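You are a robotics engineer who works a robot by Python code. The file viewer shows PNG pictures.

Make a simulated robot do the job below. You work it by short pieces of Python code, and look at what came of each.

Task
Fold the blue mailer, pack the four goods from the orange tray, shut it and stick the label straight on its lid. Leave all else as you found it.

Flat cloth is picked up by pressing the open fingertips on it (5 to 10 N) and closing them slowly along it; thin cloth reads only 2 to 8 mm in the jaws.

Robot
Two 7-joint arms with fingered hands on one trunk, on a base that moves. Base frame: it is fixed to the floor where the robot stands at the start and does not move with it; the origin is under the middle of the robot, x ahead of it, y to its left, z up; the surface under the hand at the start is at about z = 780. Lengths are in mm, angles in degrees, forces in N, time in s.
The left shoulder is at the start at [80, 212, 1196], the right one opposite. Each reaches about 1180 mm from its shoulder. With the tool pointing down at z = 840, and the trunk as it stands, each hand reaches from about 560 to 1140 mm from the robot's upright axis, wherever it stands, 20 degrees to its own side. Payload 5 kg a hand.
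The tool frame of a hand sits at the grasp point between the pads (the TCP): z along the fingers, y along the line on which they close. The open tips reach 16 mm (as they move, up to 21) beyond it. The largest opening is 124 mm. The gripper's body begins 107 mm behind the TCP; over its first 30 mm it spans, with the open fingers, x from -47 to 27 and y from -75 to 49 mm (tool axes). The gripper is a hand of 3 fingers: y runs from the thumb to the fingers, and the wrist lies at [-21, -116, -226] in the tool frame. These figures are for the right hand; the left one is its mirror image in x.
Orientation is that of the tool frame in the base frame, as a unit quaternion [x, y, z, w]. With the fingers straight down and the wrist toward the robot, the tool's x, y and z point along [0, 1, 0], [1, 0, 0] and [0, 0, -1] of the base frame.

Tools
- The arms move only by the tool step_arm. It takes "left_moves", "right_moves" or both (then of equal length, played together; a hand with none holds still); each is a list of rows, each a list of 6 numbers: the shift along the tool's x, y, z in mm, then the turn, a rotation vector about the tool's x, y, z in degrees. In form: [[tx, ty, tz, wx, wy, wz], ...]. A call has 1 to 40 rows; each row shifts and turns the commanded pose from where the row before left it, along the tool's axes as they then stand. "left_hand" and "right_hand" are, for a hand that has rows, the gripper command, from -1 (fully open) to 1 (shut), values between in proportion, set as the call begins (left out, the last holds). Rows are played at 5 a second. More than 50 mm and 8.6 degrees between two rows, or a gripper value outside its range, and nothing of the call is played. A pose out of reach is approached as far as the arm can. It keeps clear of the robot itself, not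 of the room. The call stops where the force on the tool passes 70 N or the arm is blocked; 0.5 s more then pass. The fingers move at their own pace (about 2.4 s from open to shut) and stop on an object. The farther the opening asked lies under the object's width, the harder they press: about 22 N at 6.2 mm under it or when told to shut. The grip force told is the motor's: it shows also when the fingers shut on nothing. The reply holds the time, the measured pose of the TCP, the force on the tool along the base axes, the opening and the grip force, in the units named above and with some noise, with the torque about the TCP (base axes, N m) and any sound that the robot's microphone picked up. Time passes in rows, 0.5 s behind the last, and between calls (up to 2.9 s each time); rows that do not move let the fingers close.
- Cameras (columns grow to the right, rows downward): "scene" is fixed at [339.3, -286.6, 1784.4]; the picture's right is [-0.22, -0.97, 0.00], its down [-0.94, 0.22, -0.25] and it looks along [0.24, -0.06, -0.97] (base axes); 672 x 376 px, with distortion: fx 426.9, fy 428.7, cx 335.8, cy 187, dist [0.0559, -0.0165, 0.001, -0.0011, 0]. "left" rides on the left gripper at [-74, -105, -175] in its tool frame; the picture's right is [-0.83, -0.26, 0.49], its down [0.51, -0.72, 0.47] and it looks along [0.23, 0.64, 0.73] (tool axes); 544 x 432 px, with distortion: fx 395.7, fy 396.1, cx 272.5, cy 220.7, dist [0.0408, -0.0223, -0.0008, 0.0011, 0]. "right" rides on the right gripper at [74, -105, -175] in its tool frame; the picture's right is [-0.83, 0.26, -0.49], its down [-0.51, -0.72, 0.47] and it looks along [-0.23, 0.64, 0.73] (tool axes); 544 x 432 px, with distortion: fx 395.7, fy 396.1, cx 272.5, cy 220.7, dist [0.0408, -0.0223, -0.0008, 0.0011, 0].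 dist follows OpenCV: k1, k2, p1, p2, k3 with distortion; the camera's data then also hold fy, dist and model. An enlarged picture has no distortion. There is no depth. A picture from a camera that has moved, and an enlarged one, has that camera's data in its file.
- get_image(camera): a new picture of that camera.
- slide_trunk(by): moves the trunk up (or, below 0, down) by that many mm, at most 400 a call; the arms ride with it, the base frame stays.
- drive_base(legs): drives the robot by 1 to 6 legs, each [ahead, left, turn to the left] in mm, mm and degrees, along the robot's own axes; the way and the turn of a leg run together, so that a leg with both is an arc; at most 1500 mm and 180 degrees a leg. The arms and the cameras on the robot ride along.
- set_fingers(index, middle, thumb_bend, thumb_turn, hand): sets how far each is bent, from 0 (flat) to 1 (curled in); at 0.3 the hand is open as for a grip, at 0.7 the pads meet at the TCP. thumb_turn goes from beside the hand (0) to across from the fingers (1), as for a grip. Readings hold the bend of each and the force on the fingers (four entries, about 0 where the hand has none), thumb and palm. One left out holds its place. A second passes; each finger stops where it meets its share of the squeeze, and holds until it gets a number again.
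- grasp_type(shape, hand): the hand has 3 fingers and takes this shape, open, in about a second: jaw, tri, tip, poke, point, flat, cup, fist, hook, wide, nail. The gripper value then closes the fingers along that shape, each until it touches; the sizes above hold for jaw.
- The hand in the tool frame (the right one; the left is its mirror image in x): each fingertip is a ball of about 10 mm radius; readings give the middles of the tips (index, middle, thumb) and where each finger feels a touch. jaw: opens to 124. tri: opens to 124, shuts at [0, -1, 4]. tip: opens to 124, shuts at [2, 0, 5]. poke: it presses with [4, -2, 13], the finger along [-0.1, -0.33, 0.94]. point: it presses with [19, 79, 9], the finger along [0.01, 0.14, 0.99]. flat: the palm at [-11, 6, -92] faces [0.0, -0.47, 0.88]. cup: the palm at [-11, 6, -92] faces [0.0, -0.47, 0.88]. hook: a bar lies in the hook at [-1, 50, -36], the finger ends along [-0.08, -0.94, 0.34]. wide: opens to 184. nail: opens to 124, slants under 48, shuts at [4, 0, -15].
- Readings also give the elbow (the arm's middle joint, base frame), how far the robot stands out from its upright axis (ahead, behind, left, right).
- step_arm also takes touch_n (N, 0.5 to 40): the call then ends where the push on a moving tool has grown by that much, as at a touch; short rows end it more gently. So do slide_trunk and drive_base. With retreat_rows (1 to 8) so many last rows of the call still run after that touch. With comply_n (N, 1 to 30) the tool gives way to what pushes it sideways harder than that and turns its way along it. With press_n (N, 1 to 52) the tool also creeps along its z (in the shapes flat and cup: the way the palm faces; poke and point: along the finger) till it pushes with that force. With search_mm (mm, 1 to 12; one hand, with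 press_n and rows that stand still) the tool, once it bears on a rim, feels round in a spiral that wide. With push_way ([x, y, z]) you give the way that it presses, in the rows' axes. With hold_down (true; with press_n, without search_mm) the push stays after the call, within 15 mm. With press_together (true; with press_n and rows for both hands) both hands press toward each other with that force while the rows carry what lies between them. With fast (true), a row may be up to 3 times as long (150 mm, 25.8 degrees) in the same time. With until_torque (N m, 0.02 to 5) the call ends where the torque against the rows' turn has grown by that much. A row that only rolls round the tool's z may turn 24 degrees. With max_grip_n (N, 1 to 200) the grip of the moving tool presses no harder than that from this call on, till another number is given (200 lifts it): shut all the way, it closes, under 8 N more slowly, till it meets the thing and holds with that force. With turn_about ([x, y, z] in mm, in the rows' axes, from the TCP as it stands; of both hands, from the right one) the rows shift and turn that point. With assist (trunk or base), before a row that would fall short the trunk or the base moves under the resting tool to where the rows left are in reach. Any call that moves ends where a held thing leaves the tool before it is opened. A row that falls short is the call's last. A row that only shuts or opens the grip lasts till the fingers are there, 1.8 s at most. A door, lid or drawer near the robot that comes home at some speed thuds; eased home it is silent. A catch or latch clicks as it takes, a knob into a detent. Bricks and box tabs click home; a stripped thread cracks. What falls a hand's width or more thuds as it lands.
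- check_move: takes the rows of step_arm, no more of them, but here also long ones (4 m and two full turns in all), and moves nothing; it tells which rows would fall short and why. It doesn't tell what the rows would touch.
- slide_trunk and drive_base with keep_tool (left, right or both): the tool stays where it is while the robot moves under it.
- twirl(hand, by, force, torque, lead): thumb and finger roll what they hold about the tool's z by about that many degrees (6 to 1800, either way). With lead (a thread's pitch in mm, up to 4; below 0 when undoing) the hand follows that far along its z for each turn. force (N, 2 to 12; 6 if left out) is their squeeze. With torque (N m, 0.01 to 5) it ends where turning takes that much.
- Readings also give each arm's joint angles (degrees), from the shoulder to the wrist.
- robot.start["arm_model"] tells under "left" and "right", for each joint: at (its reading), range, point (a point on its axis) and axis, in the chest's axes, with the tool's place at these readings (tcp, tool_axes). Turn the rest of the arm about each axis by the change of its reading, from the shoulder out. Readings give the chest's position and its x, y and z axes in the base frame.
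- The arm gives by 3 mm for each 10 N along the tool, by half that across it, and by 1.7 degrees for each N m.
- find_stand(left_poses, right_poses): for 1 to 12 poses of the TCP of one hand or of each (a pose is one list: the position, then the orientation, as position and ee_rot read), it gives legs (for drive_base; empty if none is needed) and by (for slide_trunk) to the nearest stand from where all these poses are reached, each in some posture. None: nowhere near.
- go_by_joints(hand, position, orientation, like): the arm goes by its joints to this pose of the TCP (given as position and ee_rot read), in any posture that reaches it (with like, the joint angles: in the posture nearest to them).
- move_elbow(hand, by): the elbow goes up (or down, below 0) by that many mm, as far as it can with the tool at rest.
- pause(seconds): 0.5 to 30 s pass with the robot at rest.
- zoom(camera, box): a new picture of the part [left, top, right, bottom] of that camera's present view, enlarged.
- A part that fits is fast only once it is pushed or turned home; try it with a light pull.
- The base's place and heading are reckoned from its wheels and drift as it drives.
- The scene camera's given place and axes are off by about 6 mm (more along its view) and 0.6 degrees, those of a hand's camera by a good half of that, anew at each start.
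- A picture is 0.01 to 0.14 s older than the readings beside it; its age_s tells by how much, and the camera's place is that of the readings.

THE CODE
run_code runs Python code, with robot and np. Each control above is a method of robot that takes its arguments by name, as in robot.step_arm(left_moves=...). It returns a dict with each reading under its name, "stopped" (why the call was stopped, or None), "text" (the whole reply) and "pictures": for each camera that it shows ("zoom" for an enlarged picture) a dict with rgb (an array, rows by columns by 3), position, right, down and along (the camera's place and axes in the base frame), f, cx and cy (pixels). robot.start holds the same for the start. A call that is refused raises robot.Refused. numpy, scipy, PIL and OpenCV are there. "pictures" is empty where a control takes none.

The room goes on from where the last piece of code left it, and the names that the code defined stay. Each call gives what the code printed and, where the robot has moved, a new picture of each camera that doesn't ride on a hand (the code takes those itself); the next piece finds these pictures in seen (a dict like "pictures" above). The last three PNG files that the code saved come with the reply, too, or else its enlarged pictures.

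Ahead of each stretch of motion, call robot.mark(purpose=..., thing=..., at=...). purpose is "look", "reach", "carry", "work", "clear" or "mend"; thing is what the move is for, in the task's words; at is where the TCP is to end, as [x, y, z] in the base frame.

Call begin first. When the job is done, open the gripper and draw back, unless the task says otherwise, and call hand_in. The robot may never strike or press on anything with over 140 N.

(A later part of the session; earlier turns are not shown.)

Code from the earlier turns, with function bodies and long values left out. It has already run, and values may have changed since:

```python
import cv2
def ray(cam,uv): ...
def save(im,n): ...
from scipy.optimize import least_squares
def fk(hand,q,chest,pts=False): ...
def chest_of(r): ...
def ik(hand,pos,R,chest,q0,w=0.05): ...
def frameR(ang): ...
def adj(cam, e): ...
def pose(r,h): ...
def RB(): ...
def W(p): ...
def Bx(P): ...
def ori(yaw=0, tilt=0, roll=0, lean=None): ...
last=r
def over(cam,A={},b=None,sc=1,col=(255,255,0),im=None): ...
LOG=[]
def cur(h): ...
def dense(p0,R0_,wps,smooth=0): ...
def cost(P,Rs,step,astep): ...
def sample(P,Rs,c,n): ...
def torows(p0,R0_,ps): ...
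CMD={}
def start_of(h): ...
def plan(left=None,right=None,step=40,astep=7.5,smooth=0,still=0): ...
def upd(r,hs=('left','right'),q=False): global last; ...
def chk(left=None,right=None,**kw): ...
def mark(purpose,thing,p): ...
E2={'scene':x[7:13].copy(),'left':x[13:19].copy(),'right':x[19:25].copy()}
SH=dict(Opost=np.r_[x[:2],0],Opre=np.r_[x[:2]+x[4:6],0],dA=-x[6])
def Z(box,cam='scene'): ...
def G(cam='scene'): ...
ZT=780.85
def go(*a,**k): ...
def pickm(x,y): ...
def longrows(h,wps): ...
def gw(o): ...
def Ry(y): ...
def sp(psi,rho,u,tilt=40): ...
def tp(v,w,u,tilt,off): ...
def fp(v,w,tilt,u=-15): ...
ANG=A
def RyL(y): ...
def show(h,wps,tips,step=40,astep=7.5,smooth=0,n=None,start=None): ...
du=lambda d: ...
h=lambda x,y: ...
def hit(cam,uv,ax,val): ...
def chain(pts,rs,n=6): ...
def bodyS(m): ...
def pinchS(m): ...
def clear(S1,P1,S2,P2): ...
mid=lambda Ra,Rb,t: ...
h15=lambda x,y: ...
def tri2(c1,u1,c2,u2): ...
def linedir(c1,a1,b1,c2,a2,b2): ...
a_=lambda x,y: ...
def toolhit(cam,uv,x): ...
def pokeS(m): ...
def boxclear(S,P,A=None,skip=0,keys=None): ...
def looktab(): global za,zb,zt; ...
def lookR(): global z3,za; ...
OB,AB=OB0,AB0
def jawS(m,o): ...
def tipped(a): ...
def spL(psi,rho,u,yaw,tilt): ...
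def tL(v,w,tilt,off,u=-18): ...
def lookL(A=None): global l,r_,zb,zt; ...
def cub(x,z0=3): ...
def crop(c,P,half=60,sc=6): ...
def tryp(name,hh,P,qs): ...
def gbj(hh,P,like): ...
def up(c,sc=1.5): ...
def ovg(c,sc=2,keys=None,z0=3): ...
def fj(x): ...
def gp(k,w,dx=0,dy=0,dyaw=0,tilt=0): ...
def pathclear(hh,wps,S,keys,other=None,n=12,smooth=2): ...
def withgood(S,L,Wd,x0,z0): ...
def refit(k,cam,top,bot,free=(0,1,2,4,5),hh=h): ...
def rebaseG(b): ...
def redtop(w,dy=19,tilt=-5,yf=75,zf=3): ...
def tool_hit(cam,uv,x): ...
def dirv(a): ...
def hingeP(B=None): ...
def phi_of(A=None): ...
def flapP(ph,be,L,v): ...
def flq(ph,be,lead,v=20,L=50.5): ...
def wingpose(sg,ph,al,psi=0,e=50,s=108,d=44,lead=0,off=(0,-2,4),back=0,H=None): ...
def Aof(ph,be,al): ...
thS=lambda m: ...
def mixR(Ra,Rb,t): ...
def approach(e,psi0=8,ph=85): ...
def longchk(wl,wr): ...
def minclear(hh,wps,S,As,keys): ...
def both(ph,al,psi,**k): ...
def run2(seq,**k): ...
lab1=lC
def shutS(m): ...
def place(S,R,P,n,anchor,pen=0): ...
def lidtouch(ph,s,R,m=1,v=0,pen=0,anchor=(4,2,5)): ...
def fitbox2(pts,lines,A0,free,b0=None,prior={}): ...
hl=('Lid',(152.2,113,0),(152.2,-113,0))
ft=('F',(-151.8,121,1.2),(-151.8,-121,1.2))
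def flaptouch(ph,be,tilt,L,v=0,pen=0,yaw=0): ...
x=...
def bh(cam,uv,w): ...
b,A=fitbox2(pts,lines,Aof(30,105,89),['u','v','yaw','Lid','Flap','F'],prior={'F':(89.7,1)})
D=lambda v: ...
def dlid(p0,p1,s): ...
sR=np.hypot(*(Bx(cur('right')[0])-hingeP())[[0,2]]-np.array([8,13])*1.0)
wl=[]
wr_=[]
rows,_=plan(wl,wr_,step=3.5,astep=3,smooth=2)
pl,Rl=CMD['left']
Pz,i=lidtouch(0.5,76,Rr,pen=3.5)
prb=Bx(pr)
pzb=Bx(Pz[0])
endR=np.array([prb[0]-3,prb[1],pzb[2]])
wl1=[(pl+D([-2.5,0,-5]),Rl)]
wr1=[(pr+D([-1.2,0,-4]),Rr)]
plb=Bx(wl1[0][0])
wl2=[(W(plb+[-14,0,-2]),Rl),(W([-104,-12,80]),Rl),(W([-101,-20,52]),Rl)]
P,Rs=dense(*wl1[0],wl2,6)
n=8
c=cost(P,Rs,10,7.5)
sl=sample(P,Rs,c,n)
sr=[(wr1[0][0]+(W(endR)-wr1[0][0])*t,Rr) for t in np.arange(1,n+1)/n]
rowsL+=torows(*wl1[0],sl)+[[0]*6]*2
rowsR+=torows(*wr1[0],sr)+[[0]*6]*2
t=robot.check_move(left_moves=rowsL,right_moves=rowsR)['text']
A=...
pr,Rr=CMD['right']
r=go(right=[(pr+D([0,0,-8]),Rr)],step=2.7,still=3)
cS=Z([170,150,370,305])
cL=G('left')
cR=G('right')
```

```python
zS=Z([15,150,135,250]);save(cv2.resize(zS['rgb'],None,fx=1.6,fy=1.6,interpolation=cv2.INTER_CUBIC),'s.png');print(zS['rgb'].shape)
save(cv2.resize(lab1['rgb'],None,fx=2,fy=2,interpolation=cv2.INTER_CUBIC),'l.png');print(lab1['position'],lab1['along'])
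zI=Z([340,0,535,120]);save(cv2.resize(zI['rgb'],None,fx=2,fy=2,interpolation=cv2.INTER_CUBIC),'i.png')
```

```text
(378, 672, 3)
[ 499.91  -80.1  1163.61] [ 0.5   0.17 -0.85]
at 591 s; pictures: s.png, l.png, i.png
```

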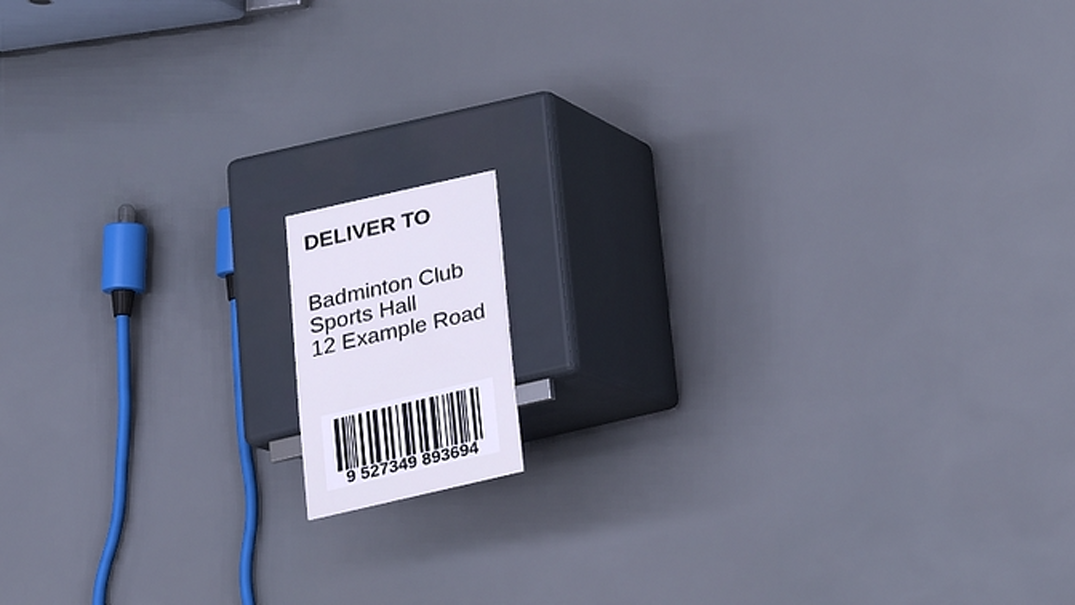

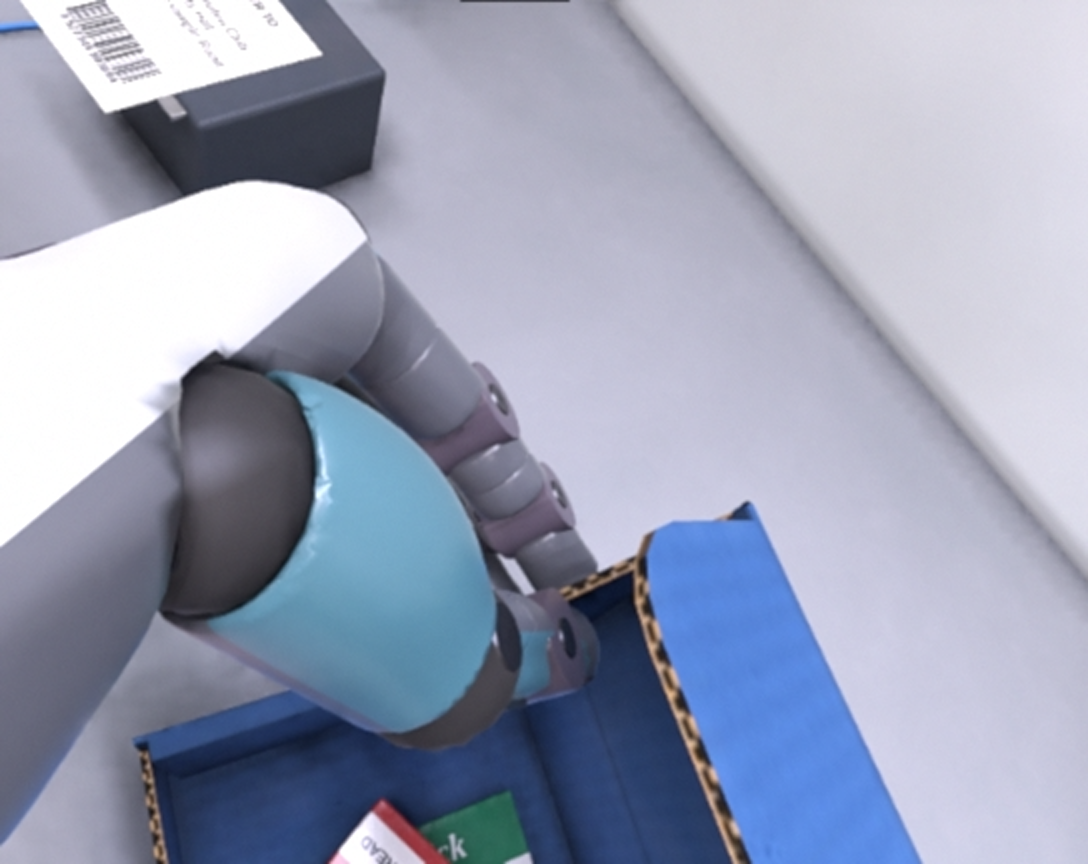

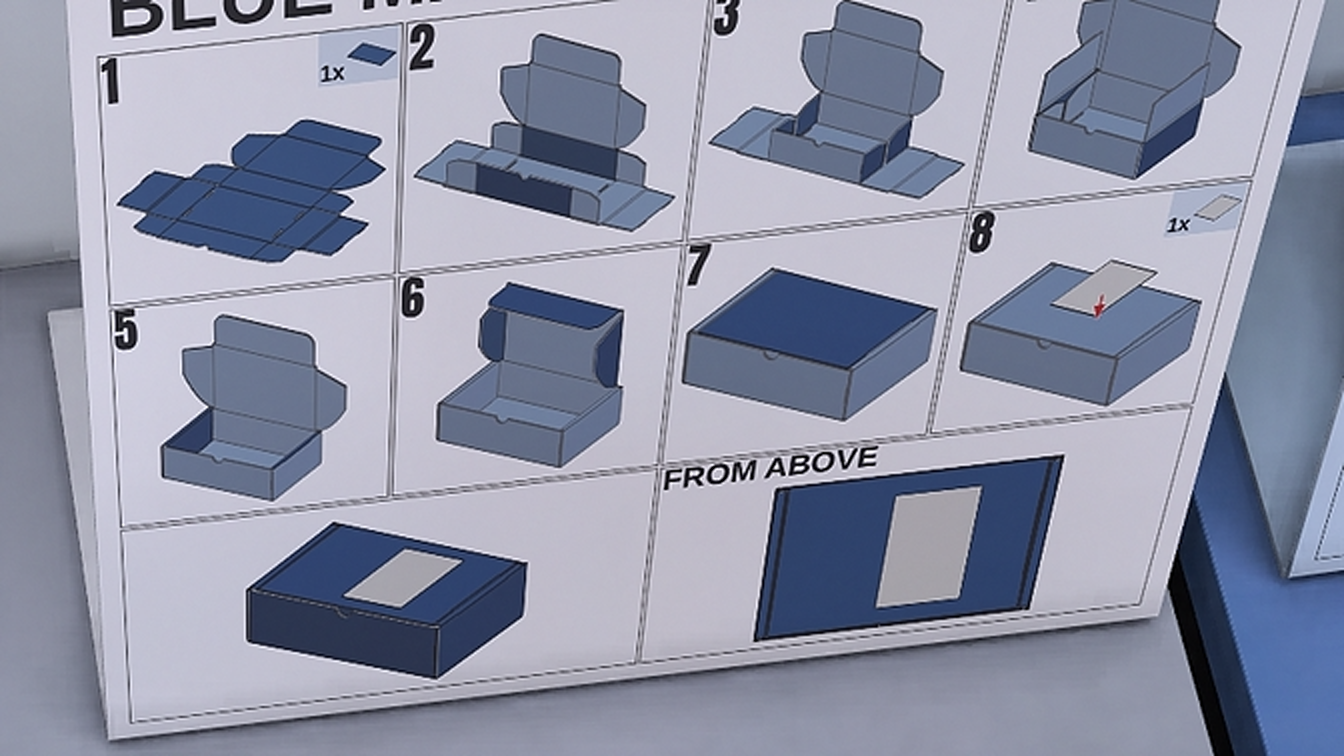

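```python
h16=lambda x,y:np.array([(x+.5)/1.6-.5,(y+.5)/1.6-.5])
def triw(c1,u1,c2,u2):
    d1=ray(c1,np.array(u1,float));d2=ray(c2,np.array(u2,float));t=np.linalg.lstsq(np.c_[d1,-d2],c2['position']-c1['position'],rcond=None)[0]
    a=c1['position']+t[0]*d1;b=c2['position']+t[1]*d2;return ((a+b)/2).round(1),round(np.linalg.norm(a-b),1)
def hz(c,uv,z):
    d=ray(c,np.array(uv,float));return (c['position']+d*(z-c['position'][2])/d[2]).round(1)
for n,a,b_ in [('lab FR',(495,170),(322,55)),('lab NR',(524,471),(105,112)),('top FR',(552,91),(385,72)),('top NR',(579,374),(200,130)),('bot FR',(653,146),(372,167)),('bar',(555,399),(171,119))]:
    print(n,triw(zS,h16(*a),lab1,h(*b_)))
for z in (865,870,875):
    C=np.array([hz(zS,h16(*p),z) for p in[(285,216),(495,170),(524,471),(308,520)]]);print(z,C.tolist(),[round(np.linalg.norm(C[i]-C[(i+1)%4]),1) for i in range(4)])
print('bottom',hz(zS,h16(653,146),ZT),hz(zS,h16(680,408),ZT))
sc=seen['scene'];sc=G('scene');print('edge',[hz(sc,p,ZT) for p in[(0,325),(200,293),(555,239)]])
```

```text
lab FR (array([724.1, 227.4, 851.8]), np.float64(1.3))
lab NR (array([608.5, 226.1, 851.6]), np.float64(0.2))
top FR (array([748.7, 203.6, 853.9]), np.float64(0.0))
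top NR (array([641.5, 205.1, 848.8]), np.float64(2.0))
bot FR (array([746.9, 200.9, 786.7]), np.float64(1.5))
bar (array([632.7, 213.4, 851. ]), np.float64(0.5))
865 [[717.6, 296.3, 865.0], [718.1, 220.5, 865.0], [604.5, 218.8, 865.0], [603.9, 294.5, 865.0]] [np.float64(75.8), np.float64(113.6), np.float64(75.7), np.float64(113.7)]
870 [[715.6, 293.2, 870.0], [716.0, 217.8, 870.0], [603.1, 216.1, 870.0], [602.4, 291.4, 870.0]] [np.float64(75.4), np.float64(112.9), np.float64(75.3), np.float64(113.2)]
875 [[713.5, 290.0, 875.0], [714.0, 215.1, 875.0], [601.6, 213.4, 875.0], [601.0, 288.3, 875.0]] [np.float64(74.9), np.float64(112.4), np.float64(74.9), np.float64(112.5)]
bottom [748.8 204.2 780.8] [640.2 203.5 780.8]
edge [array([455.3, 450.5, 780.8]), array([422.3,  22.9, 780.8]), array([ 361.9, -796.3,  780.8])]
at 593 s; pictures: none, as the robot has not moved
```

```python
pr,Rr=CMD['right'];pl,Rl=CMD['left']
mark('clear','lid of the mailer',pr+[0,0,26])
r=go(right=[(pr+D([0,0,26]),Rr)],step=7)
pe=pl+D([38,0,-3])
mark('work','blue mailer',pe)
r=go(left=[(pe,Rl)],step=7,still=1)
cS=Z([170,140,370,295]);cL=G('left');cR=G('right')
save(cv2.resize(cS['rgb'],None,fx=2,fy=2,interpolation=cv2.INTER_CUBIC),'s.png');save(cv2.resize(cL['rgb'],None,fx=2,fy=2,interpolation=cv2.INTER_CUBIC),'l.png');save(cv2.resize(cR['rgb'],None,fx=2,fy=2,interpolation=cv2.INTER_CUBIC),'r.png')
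```

```text
!! right off by [-2.3  2.4 -0.9], 0.4 deg
t=595.3 stop=None
 R tcp [  4.   -1.6 108.8] F [-0.1  0.5  0.3] open 0.0 grip 22.2 ff [0.1, 0.0, 0.0, 0.1, 0.0, 0.1] tips [[-0.6, 9.9, 105.5], [19.3, -2.8, 105.6], [4.1, -2.7, 106.7]]
  right joints allow a turn about the tool's z of: [10.0, -350.0]
t=597.8 stop=None
 L tcp [-65.2 -19.9  48. ] F [-0.2 -1.1 -0.2] open 0.0 grip 21.8 ff [0.0, 0.0, 0.0, 0.1, 0.0, 0.0] tips [[-58.3, -27.8, 50.3], [-58.7, -3.0, 51.5], [-64.6, -15.9, 43.6]]
  left joints allow a turn about the tool's z of: [300.0, -150.0]
at 600 s; pictures: scene, s.png, l.png, r.png
```

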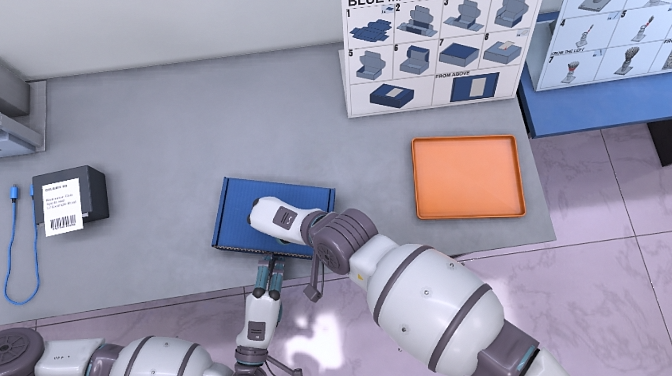

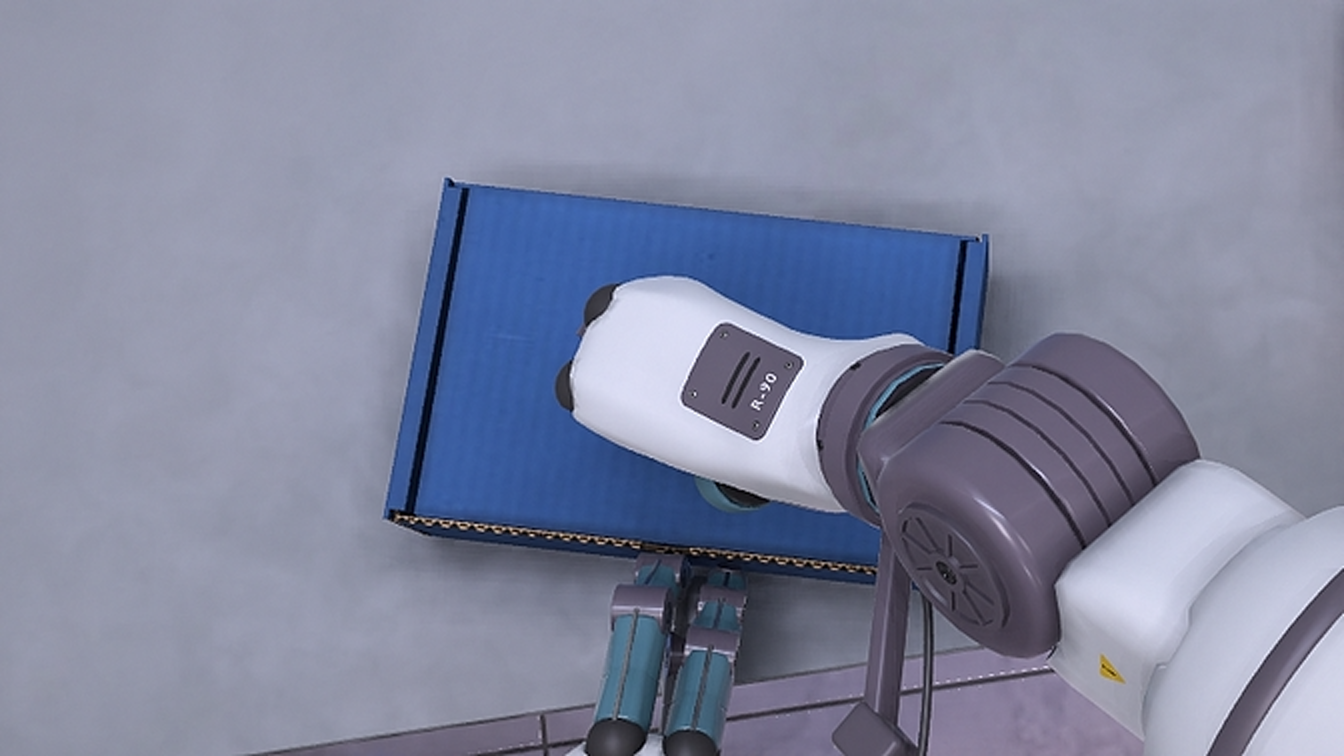

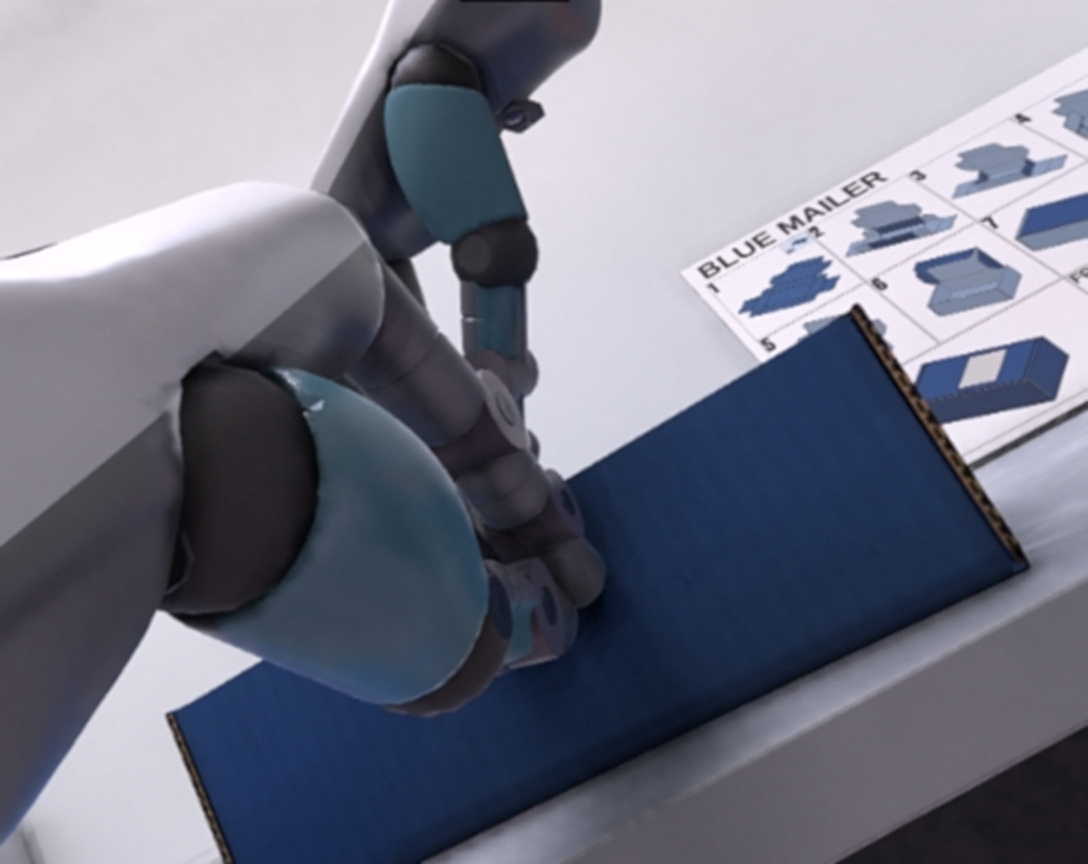

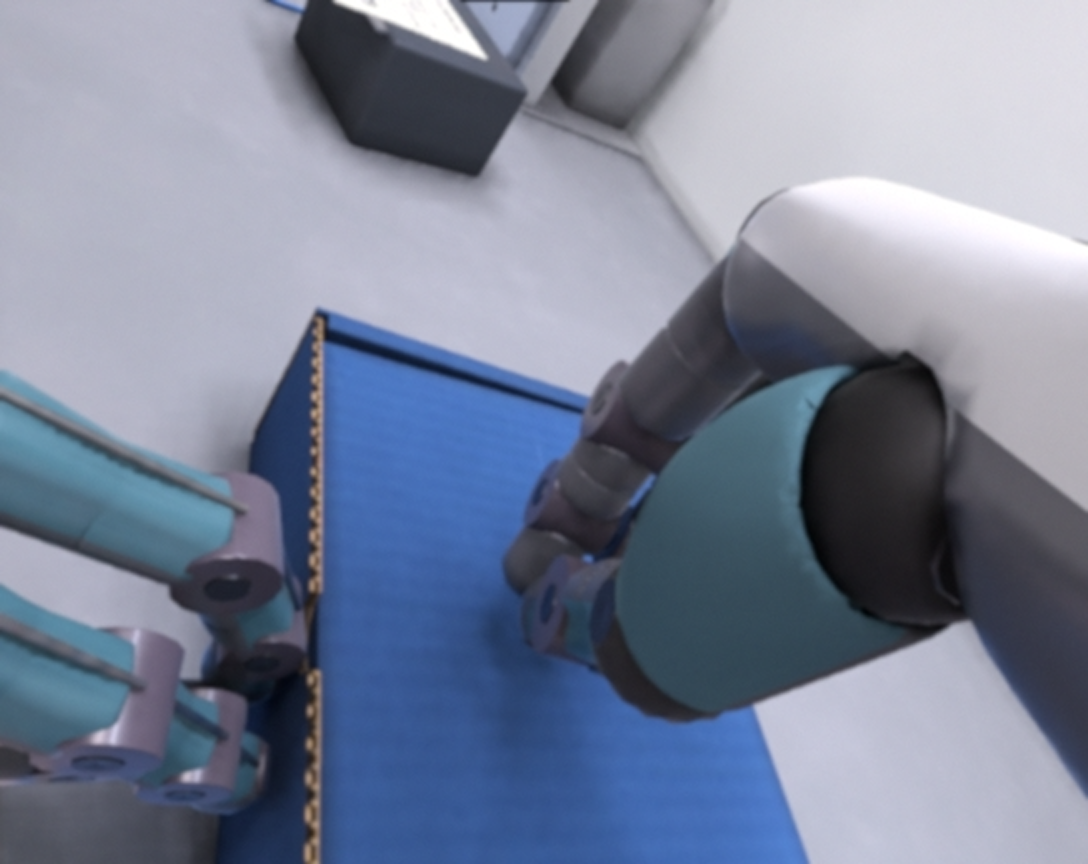

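```python
pts=[(cS,h(446,178),'SL',(78,199.5,0)),(cS,h(988,235),'SR',(78,-199.5,0)),(cS,h(385,516),'SL',(-78,199.5,0)),(cR,h(319,308),'SL',(-78,199.5,0))]
lines=[(cS,h(450,524),*ft),(cS,h(600,541),*ft),(cS,h(850,567),*ft),(cS,h(550,195),*hl),(cS,h(900,231),*hl),(cR,h(316,450),*ft),(cR,h(313,800),*ft),(cL,h(700,404),*ft),(cL,h(230,680),*ft)]
b,A=fitbox2(pts,lines,Aof(-1.5,90,89),['u','v','yaw'],b0={'u':25,'v':0,'yaw':4})
rebaseG(b);ANG.update(Aof(-1.5,90,89))
save(over(cS,ANG,sc=2),'s.png');save(over(cR,ANG,sc=2),'r.png')
print(last['text'])
```

```text
{'u': 29.9, 'v': 3.1, 'yaw': 3.6} phi -1.5 res [ 0.6 -0.3 -0.1  0.1  0.1 -0.1 -1.4 -0.5  0.9  0.9  0.3  1.5  1.   0.1 -0.8  2.6  1.8]
box at [ 539.75 -180.66] -19.177348531371866
clock: 597.8
left_position: [443.2, -165.0, 828.9]
left_ee_rot: [0.703, 0.499, 0.294, 0.413]
left_contact_force: [-0.6, -0.9, -0.2]
left_ft_torque: [0.02, 0.01, 0.03]
left_opening: 0.0
left_finger_force: 21.8
left_shape: wide
left_bend: [0.71, 0.7, 0.7, 1.0]
left_finger forces: [0.0, 0.0, 0.0, 0.1, 0.0, 0.0]
left_fingertips: [[-8.3, 5.1, 4.5], [16.5, 6.6, 4.9], [4.0, -3.5, 2.9]]
left_joint angles: [74.8, 28.3, -93.5, 117.7, -54.7, -93.8, 92.1]
left_elbow: [360.6, 354.4, 885.3]
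right_position: [514.2, -174.9, 889.4]
right_ee_rot: [0.353, 0.929, 0.099, 0.038]
right_contact_force: [-0.5, 0.5, 0.1]
right_ft_torque: [0.0, -0.01, 0.02]
right_opening: 0.0
right_finger_force: 22.4
right_shape: jaw
right_bend: [0.7, 0.71, 0.7, 1.0]
right_finger forces: [0.1, 0.0, 0.1, 0.0, 0.0, 0.0]
right_fingertips: [[8.1, 8.5, 5.2], [-14.8, 3.0, 3.9], [-0.4, -1.4, 1.8]]
right_joint angles: [130.3, 44.3, -117.3, 105.1, -65.4, 21.5, 151.7]
right_elbow: [78.8, -533.0, 1244.9]
left joints allow a turn about the tool's z of: [300.0, -150.0]
trunk travel left (down, up): [-392.0, 172.0]
robot x, y, heading: [-148.6, 113.6, -20.9]
stands out: [766.0, 273.0, 480.0, 616.0]
chest position: [-89.4, 89.7, 1208.3]
chest axes: [[0.807, -0.3103, -0.5025], [0.3589, 0.9334, 0.0], [0.4691, -0.1804, 0.8646]]
at 600 s; pictures: s.png, r.png
```

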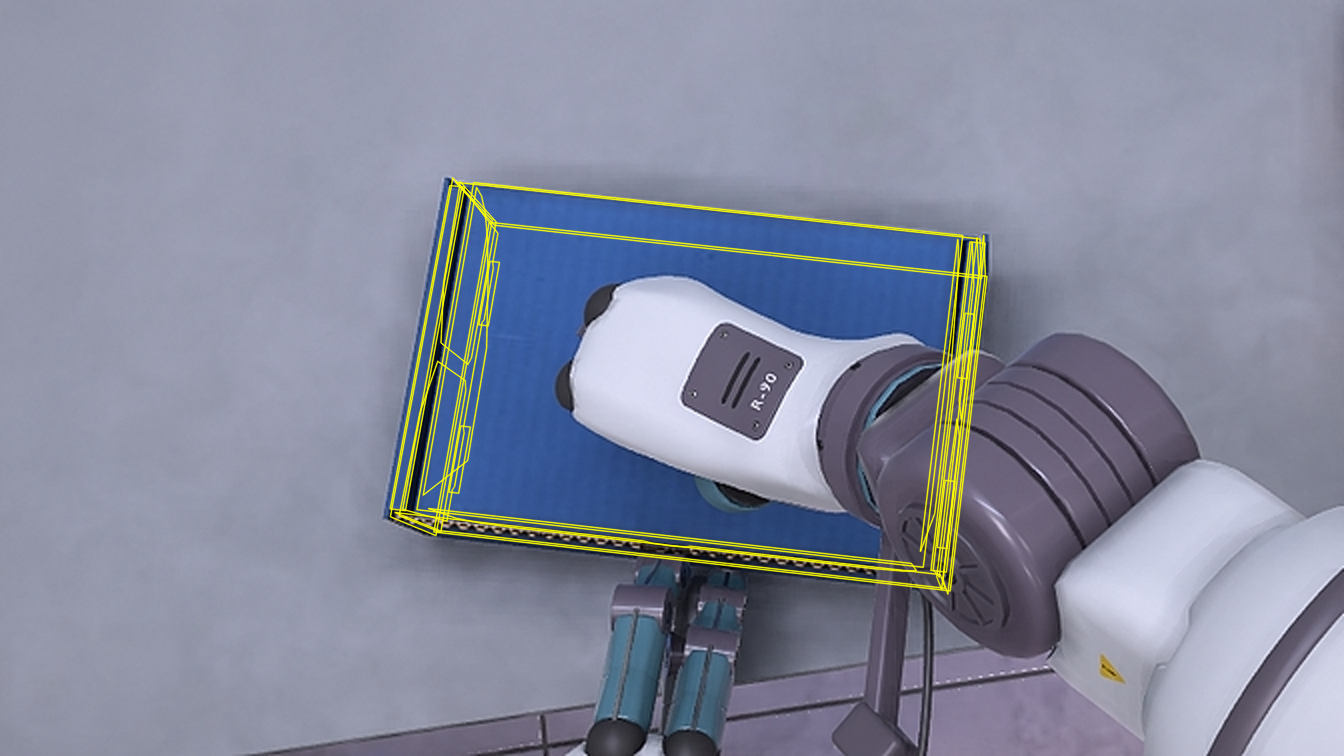

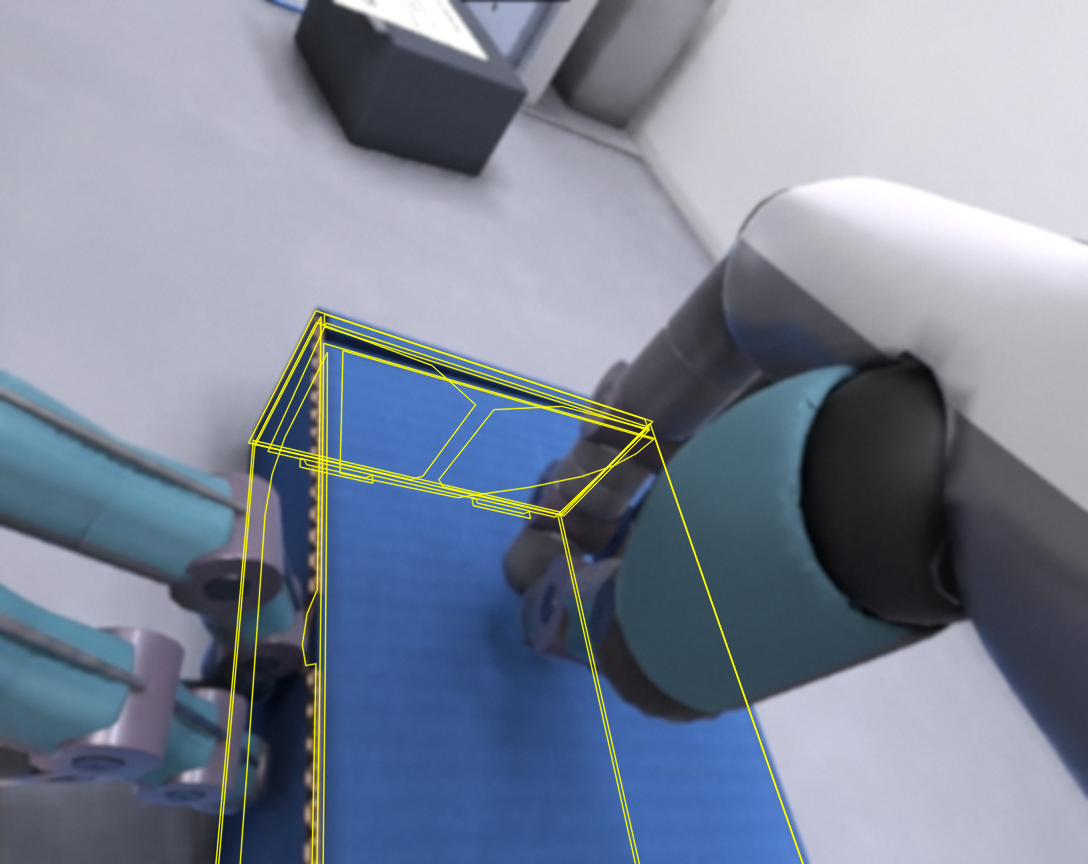

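```python
pl,Rl=CMD['left'];pr,Rr=start_of('right')
Rlab=ori(-AB+0.5,68)
Ppre=(np.array([578,261,852.]),Rlab)
wl=[(pl+D([-16,12,5]),Rl),(W([-112,110,72]),mid(Rl,Rlab,.3)),(np.array([530,215,858.]),mid(Rl,Rlab,.9)),(np.array([556,259,853.]),Rlab),Ppre]
Rlid=ori(74,12)
wr_=[(W([20,-15,122]),mid(Rr,Rlid,.5)),(W([88,-24,122]),Rlid)]
ch=chest_of(last);q=np.array(last['left_joint angles'])
P,Rs=dense(*start_of('left'),wl,20);c=cost(P,Rs,40,7.5)
for p,R in sample(P,Rs,c,14):
    q,e=ik('left',p,R,ch,q,0.02);J=fk('left',q,ch,True)[2];S=jawS(-1,30);C=S[:,:3]@R.T+p
    edge=422.3+(C[:,1]-22.9)*.075;dt=np.hypot(np.maximum(0,edge-C[:,0]),C[:,2]-ZT)-S[:,3]
    print(p.round(0),q.round(0),round(e,1),'elbow',J[3].round(0),'table',round(dt.min()),int(dt.argmin()),list(boxclear(S,(p,R),keys=['F','SL']).items())[:1])
chk(left=wl,right=wr_,smooth=20)
E=np.array([r['left_elbow'] for r in LOG if 'left_elbow' in r]);print(E[E[:,1].argsort()[-4:]])
```

```text
[ 437. -134.  838.] [ 74.  31. -94. 121. -56. -95.  92.] 0.0 elbow [357. 380. 890.] table 21 40 [('F', (9, 18))]
[ 448. -103.  843.] [ 74.  35. -94. 123. -57. -96.  92.] 0.0 elbow [356. 406. 899.] table 25 41 [('F', (10, 0))]
[459. -72. 848.] [ 74.  38. -94. 125. -57. -96.  93.] 0.0 elbow [355. 432. 909.] table 29 43 [('F', (11, 0))]
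[469. -41. 852.] [ 74.  42. -93. 126. -58. -97.  94.] 0.0 elbow [351. 459. 921.] table 33 44 [('F', (14, 0))]
[477.  -9. 853.] [ 73.  45. -94. 128. -59. -97.  96.] 0.0 elbow [346. 485. 932.] table 33 45 [('SL', (18, 0))]
[485.  24. 854.] [ 73.  49. -94. 129. -60. -97.  98.] 0.0 elbow [339. 512. 945.] table 33 45 [('SL', (43, 0))]
[493.  56. 855.] [ 72.  52. -94. 130. -60. -98. 100.] 0.0 elbow [331. 537. 959.] table 33 46 [('SL', (74, 0))]
[500.  89. 855.] [ 72.  56. -94. 130. -61. -98. 102.] 0.0 elbow [322. 561. 974.] table 32 47 [('SL', (107, 0))]
[508. 121. 856.] [ 72.  59. -94. 130. -61. -98. 104.] 0.0 elbow [312. 583. 990.] table 32 47 [('SL', (140, 0))]
[516. 154. 857.] [ 71.  63. -94. 131. -61. -98. 107.] 0.0 elbow [ 301.  604. 1007.] table 31 47 [('SL', (173, 1))]
[523. 186. 857.] [ 71.  66. -94. 130. -62. -98. 110.] 0.0 elbow [ 291.  623. 1024.] table 31 47 [('SL', (207, 3))]
[533. 218. 857.] [ 70.  69. -94. 130. -61. -98. 113.] 0.0 elbow [ 280.  639. 1040.] table 30 47 [('SL', (235, 77))]
[549. 247. 854.] [ 70.  71. -93. 128. -61. -97. 116.] 0.0 elbow [ 272.  651. 1054.] table 27 47 [('SL', (242, 77))]
[578. 261. 852.] [ 71.  72. -92. 125. -59. -94. 118.] 0.0 elbow [ 272.  654. 1062.] table 24 47 [('SL', (235, 77))]
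every row is in reach
left fingertips at the last pose, as now bent (base frame): [[585.0, 250.0, 853.0], [587.0, 276.0, 856.0], [581.0, 263.0, 848.0]]
right fingertips at the last pose, as now bent (base frame): [[616.0, -221.0, 900.0], [632.0, -238.0, 900.0], [617.0, -235.0, 901.0]]
[[ 330.1  634.6 1214.3]
 [ 314.1  638.5 1120.9]
 [ 307.5  641.8 1122.9]
 [ 309.6  644.  1122.7]]
at 603 s; pictures: scene
```

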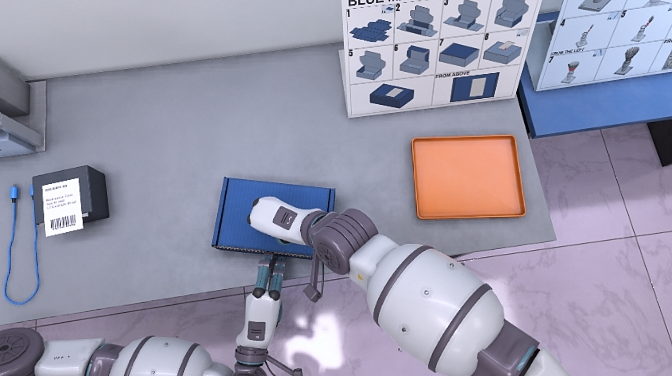

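```python
mark('reach','label',Ppre[0])
r=go(left=wl,right=wr_,smooth=20,left_hand=0.65)
print(r['left_fingertips'],r['left_position'],r['left_joint angles'])
zS=Z([15,165,135,265]);cL=G('left');cR=G('right');cS=Z([170,140,370,295])
save(cv2.resize(zS['rgb'],None,fx=2,fy=2,interpolation=cv2.INTER_CUBIC),'s.png');save(cv2.resize(cL['rgb'],None,fx=2,fy=2,interpolation=cv2.INTER_CUBIC),'l.png');save(cv2.resize(cR['rgb'],None,fx=2,fy=2,interpolation=cv2.INTER_CUBIC),'r.png')
```

```text
!! right off by [ 1.8 -1.7  0.4], 0.2 deg
t=607.7 stop=None
 L tcp [-107.2  429.    71.4] F [-1.3 -0.9 -0.1] open 30.8 grip 0.1 ff [0.0, 0.0, 0.1, 0.0, 0.0, 0.0] tips [[-91.2, 426.5, 93.6], [-98.8, 447.9, 93.5], [-113.2, 427.1, 45.1]]
 R tcp [ 89.8 -25.7 122.4] F [-0.9 -0.2 -0.3] open 0.0 grip 22.1 ff [0.0, 0.0, 0.0, 0.0, 0.0, 0.1] tips [[84.6, -14.4, 119.2], [105.0, -26.2, 119.2], [89.9, -26.7, 120.4]]
  left joints allow a turn about the tool's z of: [90.0, -200.0]
  right joints allow a turn about the tool's z of: [30.0, -320.0]
[[-7.8, 25.9, 4.9], [14.9, 25.9, 4.9], [0.3, -26.8, 4.1]] [579.4, 259.8, 852.3] [72.0, 72.2, -92.6, 124.9, -59.0, -93.8, 118.7]
Traceback (most recent call last):
  File "code270", line 4, in <module>
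    zS=Z([15,165,135,265]);cL=G('left');cR=G('right');cS=Z([170,140,370,295])
  File "code29", line 16, in Z
    def Z(box,cam='scene'): return fix(zoom(box,cam),cam)
                                   ~~~^^^^^^^^^^^^^^^^^^^
  File "code29", line 5, in fix
    c=adj(adj(cam,E[n]),E2[n])
                  ~^^^
IndexError: only integers, slices (`:`), ellipsis (`...`), numpy.newaxis (`None`) and integer or boolean arrays are valid indices
at 608 s; pictures: scene, 1002_zoom.png
```

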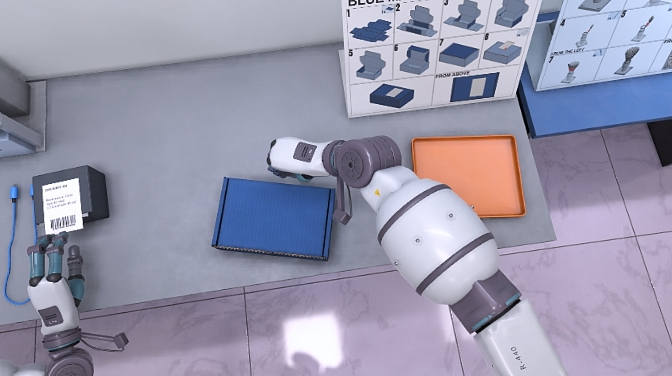

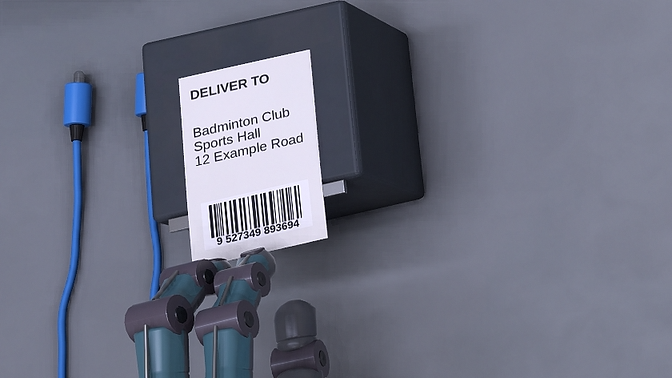

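```python
import linecache, gc
def CM(c): return np.array([c['right'],c['down'],c['along']]).T
def rawc(n):
    g=robot.get_image(camera=n);c=g['pictures'][n];return {k:(np.array(v) if k in('position','right','down','along') else v) for k,v in c.items()},g
def solveE(raw,corr,n):
    def f(e):
        c=adj(adj(raw,e),E2[n])
        if n=='scene':
            R=frameR(SH['dA']);c['position']=R@(c['position']-SH['Opre'])+SH['Opost']
            for k in('right','down','along'): c[k]=R@c[k]
        return np.r_[c['position']-corr['position'],300*(CM(c)-CM(corr)).ravel()]
    s=least_squares(f,np.zeros(6));return s.x,np.abs(s.fun).max()
En={}
raw,g=rawc('scene');En['scene'],e=solveE(raw,sc,'scene');print(En['scene'],e)
old=LOG[-2];print(old['clock'],g.keys())
for n,cc in(('left',cL),('right',cR)):
    raw,g=rawc(n);p,R=pose(g,n) if n+'_position' in g else cur(n)
    mp=R.T@(raw['position']-p);mC=R.T@CM(raw);print(n,mp.round(1),mC.T.round(3).tolist())
    p0_,R0_=pose(old,n);r0=dict(raw);r0['position']=p0_+R0_@mp;r0['right'],r0['down'],r0['along']=(R0_@mC).T
    En[n],e=solveE(r0,cc,n);print(En[n].round(2),e)
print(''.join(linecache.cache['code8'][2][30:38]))
try: print(x)
except: pass
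```

```text
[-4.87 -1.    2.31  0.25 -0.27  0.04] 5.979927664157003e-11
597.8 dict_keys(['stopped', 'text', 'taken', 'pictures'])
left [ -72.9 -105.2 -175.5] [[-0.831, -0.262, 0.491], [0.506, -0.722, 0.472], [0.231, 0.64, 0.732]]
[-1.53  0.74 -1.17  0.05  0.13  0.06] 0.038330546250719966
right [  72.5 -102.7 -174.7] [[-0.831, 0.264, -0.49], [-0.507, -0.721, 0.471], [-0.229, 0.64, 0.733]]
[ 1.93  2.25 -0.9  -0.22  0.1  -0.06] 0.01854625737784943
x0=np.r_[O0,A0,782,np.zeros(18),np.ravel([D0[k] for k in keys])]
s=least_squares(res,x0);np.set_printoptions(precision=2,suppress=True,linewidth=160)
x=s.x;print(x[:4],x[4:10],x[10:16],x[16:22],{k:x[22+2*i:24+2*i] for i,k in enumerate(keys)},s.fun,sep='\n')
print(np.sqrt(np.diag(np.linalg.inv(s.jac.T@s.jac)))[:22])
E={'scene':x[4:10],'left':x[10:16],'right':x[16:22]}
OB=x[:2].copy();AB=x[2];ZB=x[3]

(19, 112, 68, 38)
at 608 s; pictures: none, as the robot has not moved
```

```python
rp=robot.pause(seconds=0.5);upd(rp,q=True)
MT={}
for n in('left','right'):
    raw,g=rawc(n);p,R=pose(rp,n);MT[n]=(R.T@(raw['position']-p),R.T@CM(raw),raw);print(n,MT[n][0].round(2))
def solveH(n,cc):
    mp,mC,raw=MT[n];out=[]
    for r_ in LOG:
        if n+'_position' not in r_: continue
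        p0_,R0_=pose(r_,n)
        if np.linalg.norm(p0_+R0_@mp-cc['position'])<7:
            r0=dict(raw);r0['position']=p0_+R0_@mp;r0['right'],r0['down'],r0['along']=(R0_@mC).T
            out.append((r_['clock'],solveE(r0,cc,n)[0]))
    return out
for n,nm in(('left','cL'),('left','lab1'),('right','cR')):
    o=solveH(n,globals()[nm]);print(n,nm,len(o))
    for t_,e in o[-4:]: print('  ',t_,e.round(2))
    if len(o)>6: print('  median',np.median([e for _,e in o],0).round(2))
```

```text
left [ -72.89 -105.16 -175.47]
right [  74.33 -103.88 -175.34]
left cL 1
   597.8 [-1.53  0.74 -1.17  0.05  0.12  0.06]
left lab1 1
   535.3 [ 1.04 -0.67 -0.37 -0.03  0.    0.1 ]
right cR 0
at 608 s; pictures: scene
```

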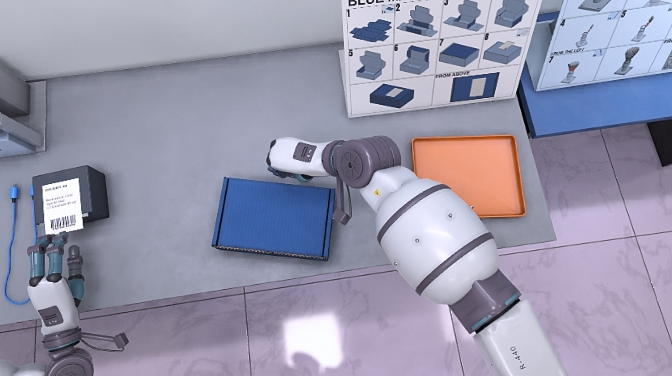

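```python
MT['left']=(np.array([-73.6,-105,-175.2]),)+MT['left'][1:];MT['right']=(np.array([74,-104.7,-175.2]),)+MT['right'][1:]
cams={k:v for k,v in globals().items() if isinstance(v,dict) and 'rgb' in v and 'dist' in v and v['rgb'].shape[:2]==(432,544) and k not in('raw','cc')}
res_={'left':[],'right':[]}
for k,cc in cams.items():
    for n in('left','right'):
        mp,mC,raw=MT[n];es=[]
        for r_ in LOG:
            if n+'_position' not in r_: continue
            p0_,R0_=pose(r_,n)
            if np.linalg.norm(p0_+R0_@mp-cc['position'])<10 and np.abs(R0_@mC-CM(cc)).max()<.03:
                r0=dict(raw);r0['position']=p0_+R0_@mp;r0['right'],r0['down'],r0['along']=(R0_@mC).T
                es.append((r_['clock'],solveE(r0,cc,n)[0]))
        if es: print(k,n,len(es),es[0][0],es[-1][0],np.median([e for _,e in es],0).round(2));res_[n].append(np.median([e for _,e in es],0))
```

```text
L1 left 1 3.1 3.1 [-0.38 -2.72  0.61  0.06 -0.3   0.15]
R1 right 1 3.1 3.1 [ 0.88  0.27 -2.27 -0.55  0.64 -0.09]
L2 left 1 7.4 7.4 [ 0.4  -0.71 -2.51  0.18 -0.25 -0.1 ]
R2 right 3 7.4 10.9 [ 1.04  0.26 -4.   -0.52  0.6  -0.33]
R3 right 1 12.8 12.8 [ 1.79  2.02 -2.83 -0.46  0.56 -0.17]
R4 right 1 15.3 15.3 [ 1.68 -0.29 -3.05 -0.38  0.79 -0.28]
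L4 left 9 9.6 27.4 [-0.62 -4.53 -4.27  0.04 -0.11 -0.09]
La left 38 144.2 248.5 [-0.61  1.7  -0.07 -0.11 -0.21  0.09]
Lb left 9 9.6 27.4 [ 2.02 -0.93 -0.81  0.13 -0.2   0.04]
Ra right 1 239.0 239.0 [ 0.8   0.93 -0.53 -0.3   0.1  -0.19]
r_ right 17 361.4 394.3 [ 1.37  3.11  1.26  0.1   0.64 -0.5 ]
l_ left 57 394.3 519.6 [ 0.85  0.55 -1.23  0.27 -0.25  0.09]
rA right 1 397.5 397.5 [ 0.1   2.67  0.47 -0.43  0.21 -0.05]
rB right 1 402.8 402.8 [ 0.99  2.62  0.43 -0.33  0.15 -0.09]
rC right 5 549.9 557.7 [ 1.58  2.45  0.5  -0.32  0.25 -0.08]
lC left 2 554.2 554.9 [1.78 1.19 0.04 0.14 0.14 0.86]
lab1 left 1 535.3 535.3 [ 0.37 -0.32 -0.51 -0.03  0.    0.1 ]
cL left 1 597.8 597.8 [-2.2   1.09 -1.31  0.05  0.12  0.06]
cR right 2 595.3 597.8 [ 3.47  1.83  1.24 -0.3   0.08 -0.11]
r0 right 2 595.3 597.8 [ 0.4  -1.84 -0.97 -0.26  0.49 -0.2 ]
at 608 s; pictures: none, as the robot has not moved
```

```python
E={'scene':En['scene'],'left':np.array([-.9,.5,-.3,-.03,-.04,.07]),'right':np.array([1.6,2.3,.4,-.32,.16,-.08])}
zS=Z([15,165,135,265]);cL=G('left');cR=G('right');cS=Z([170,140,370,295])
x2=lambda c:cv2.resize(c['rgb'],None,fx=2,fy=2,interpolation=cv2.INTER_CUBIC)
save(x2(zS),'s.png');save(x2(cL),'l.png');save(over(cS,ANG,sc=2),'b.png');print(cL['position'])
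```

```text
[378.53 188.67 820.38]
at 608 s; pictures: s.png, l.png, b.png
```

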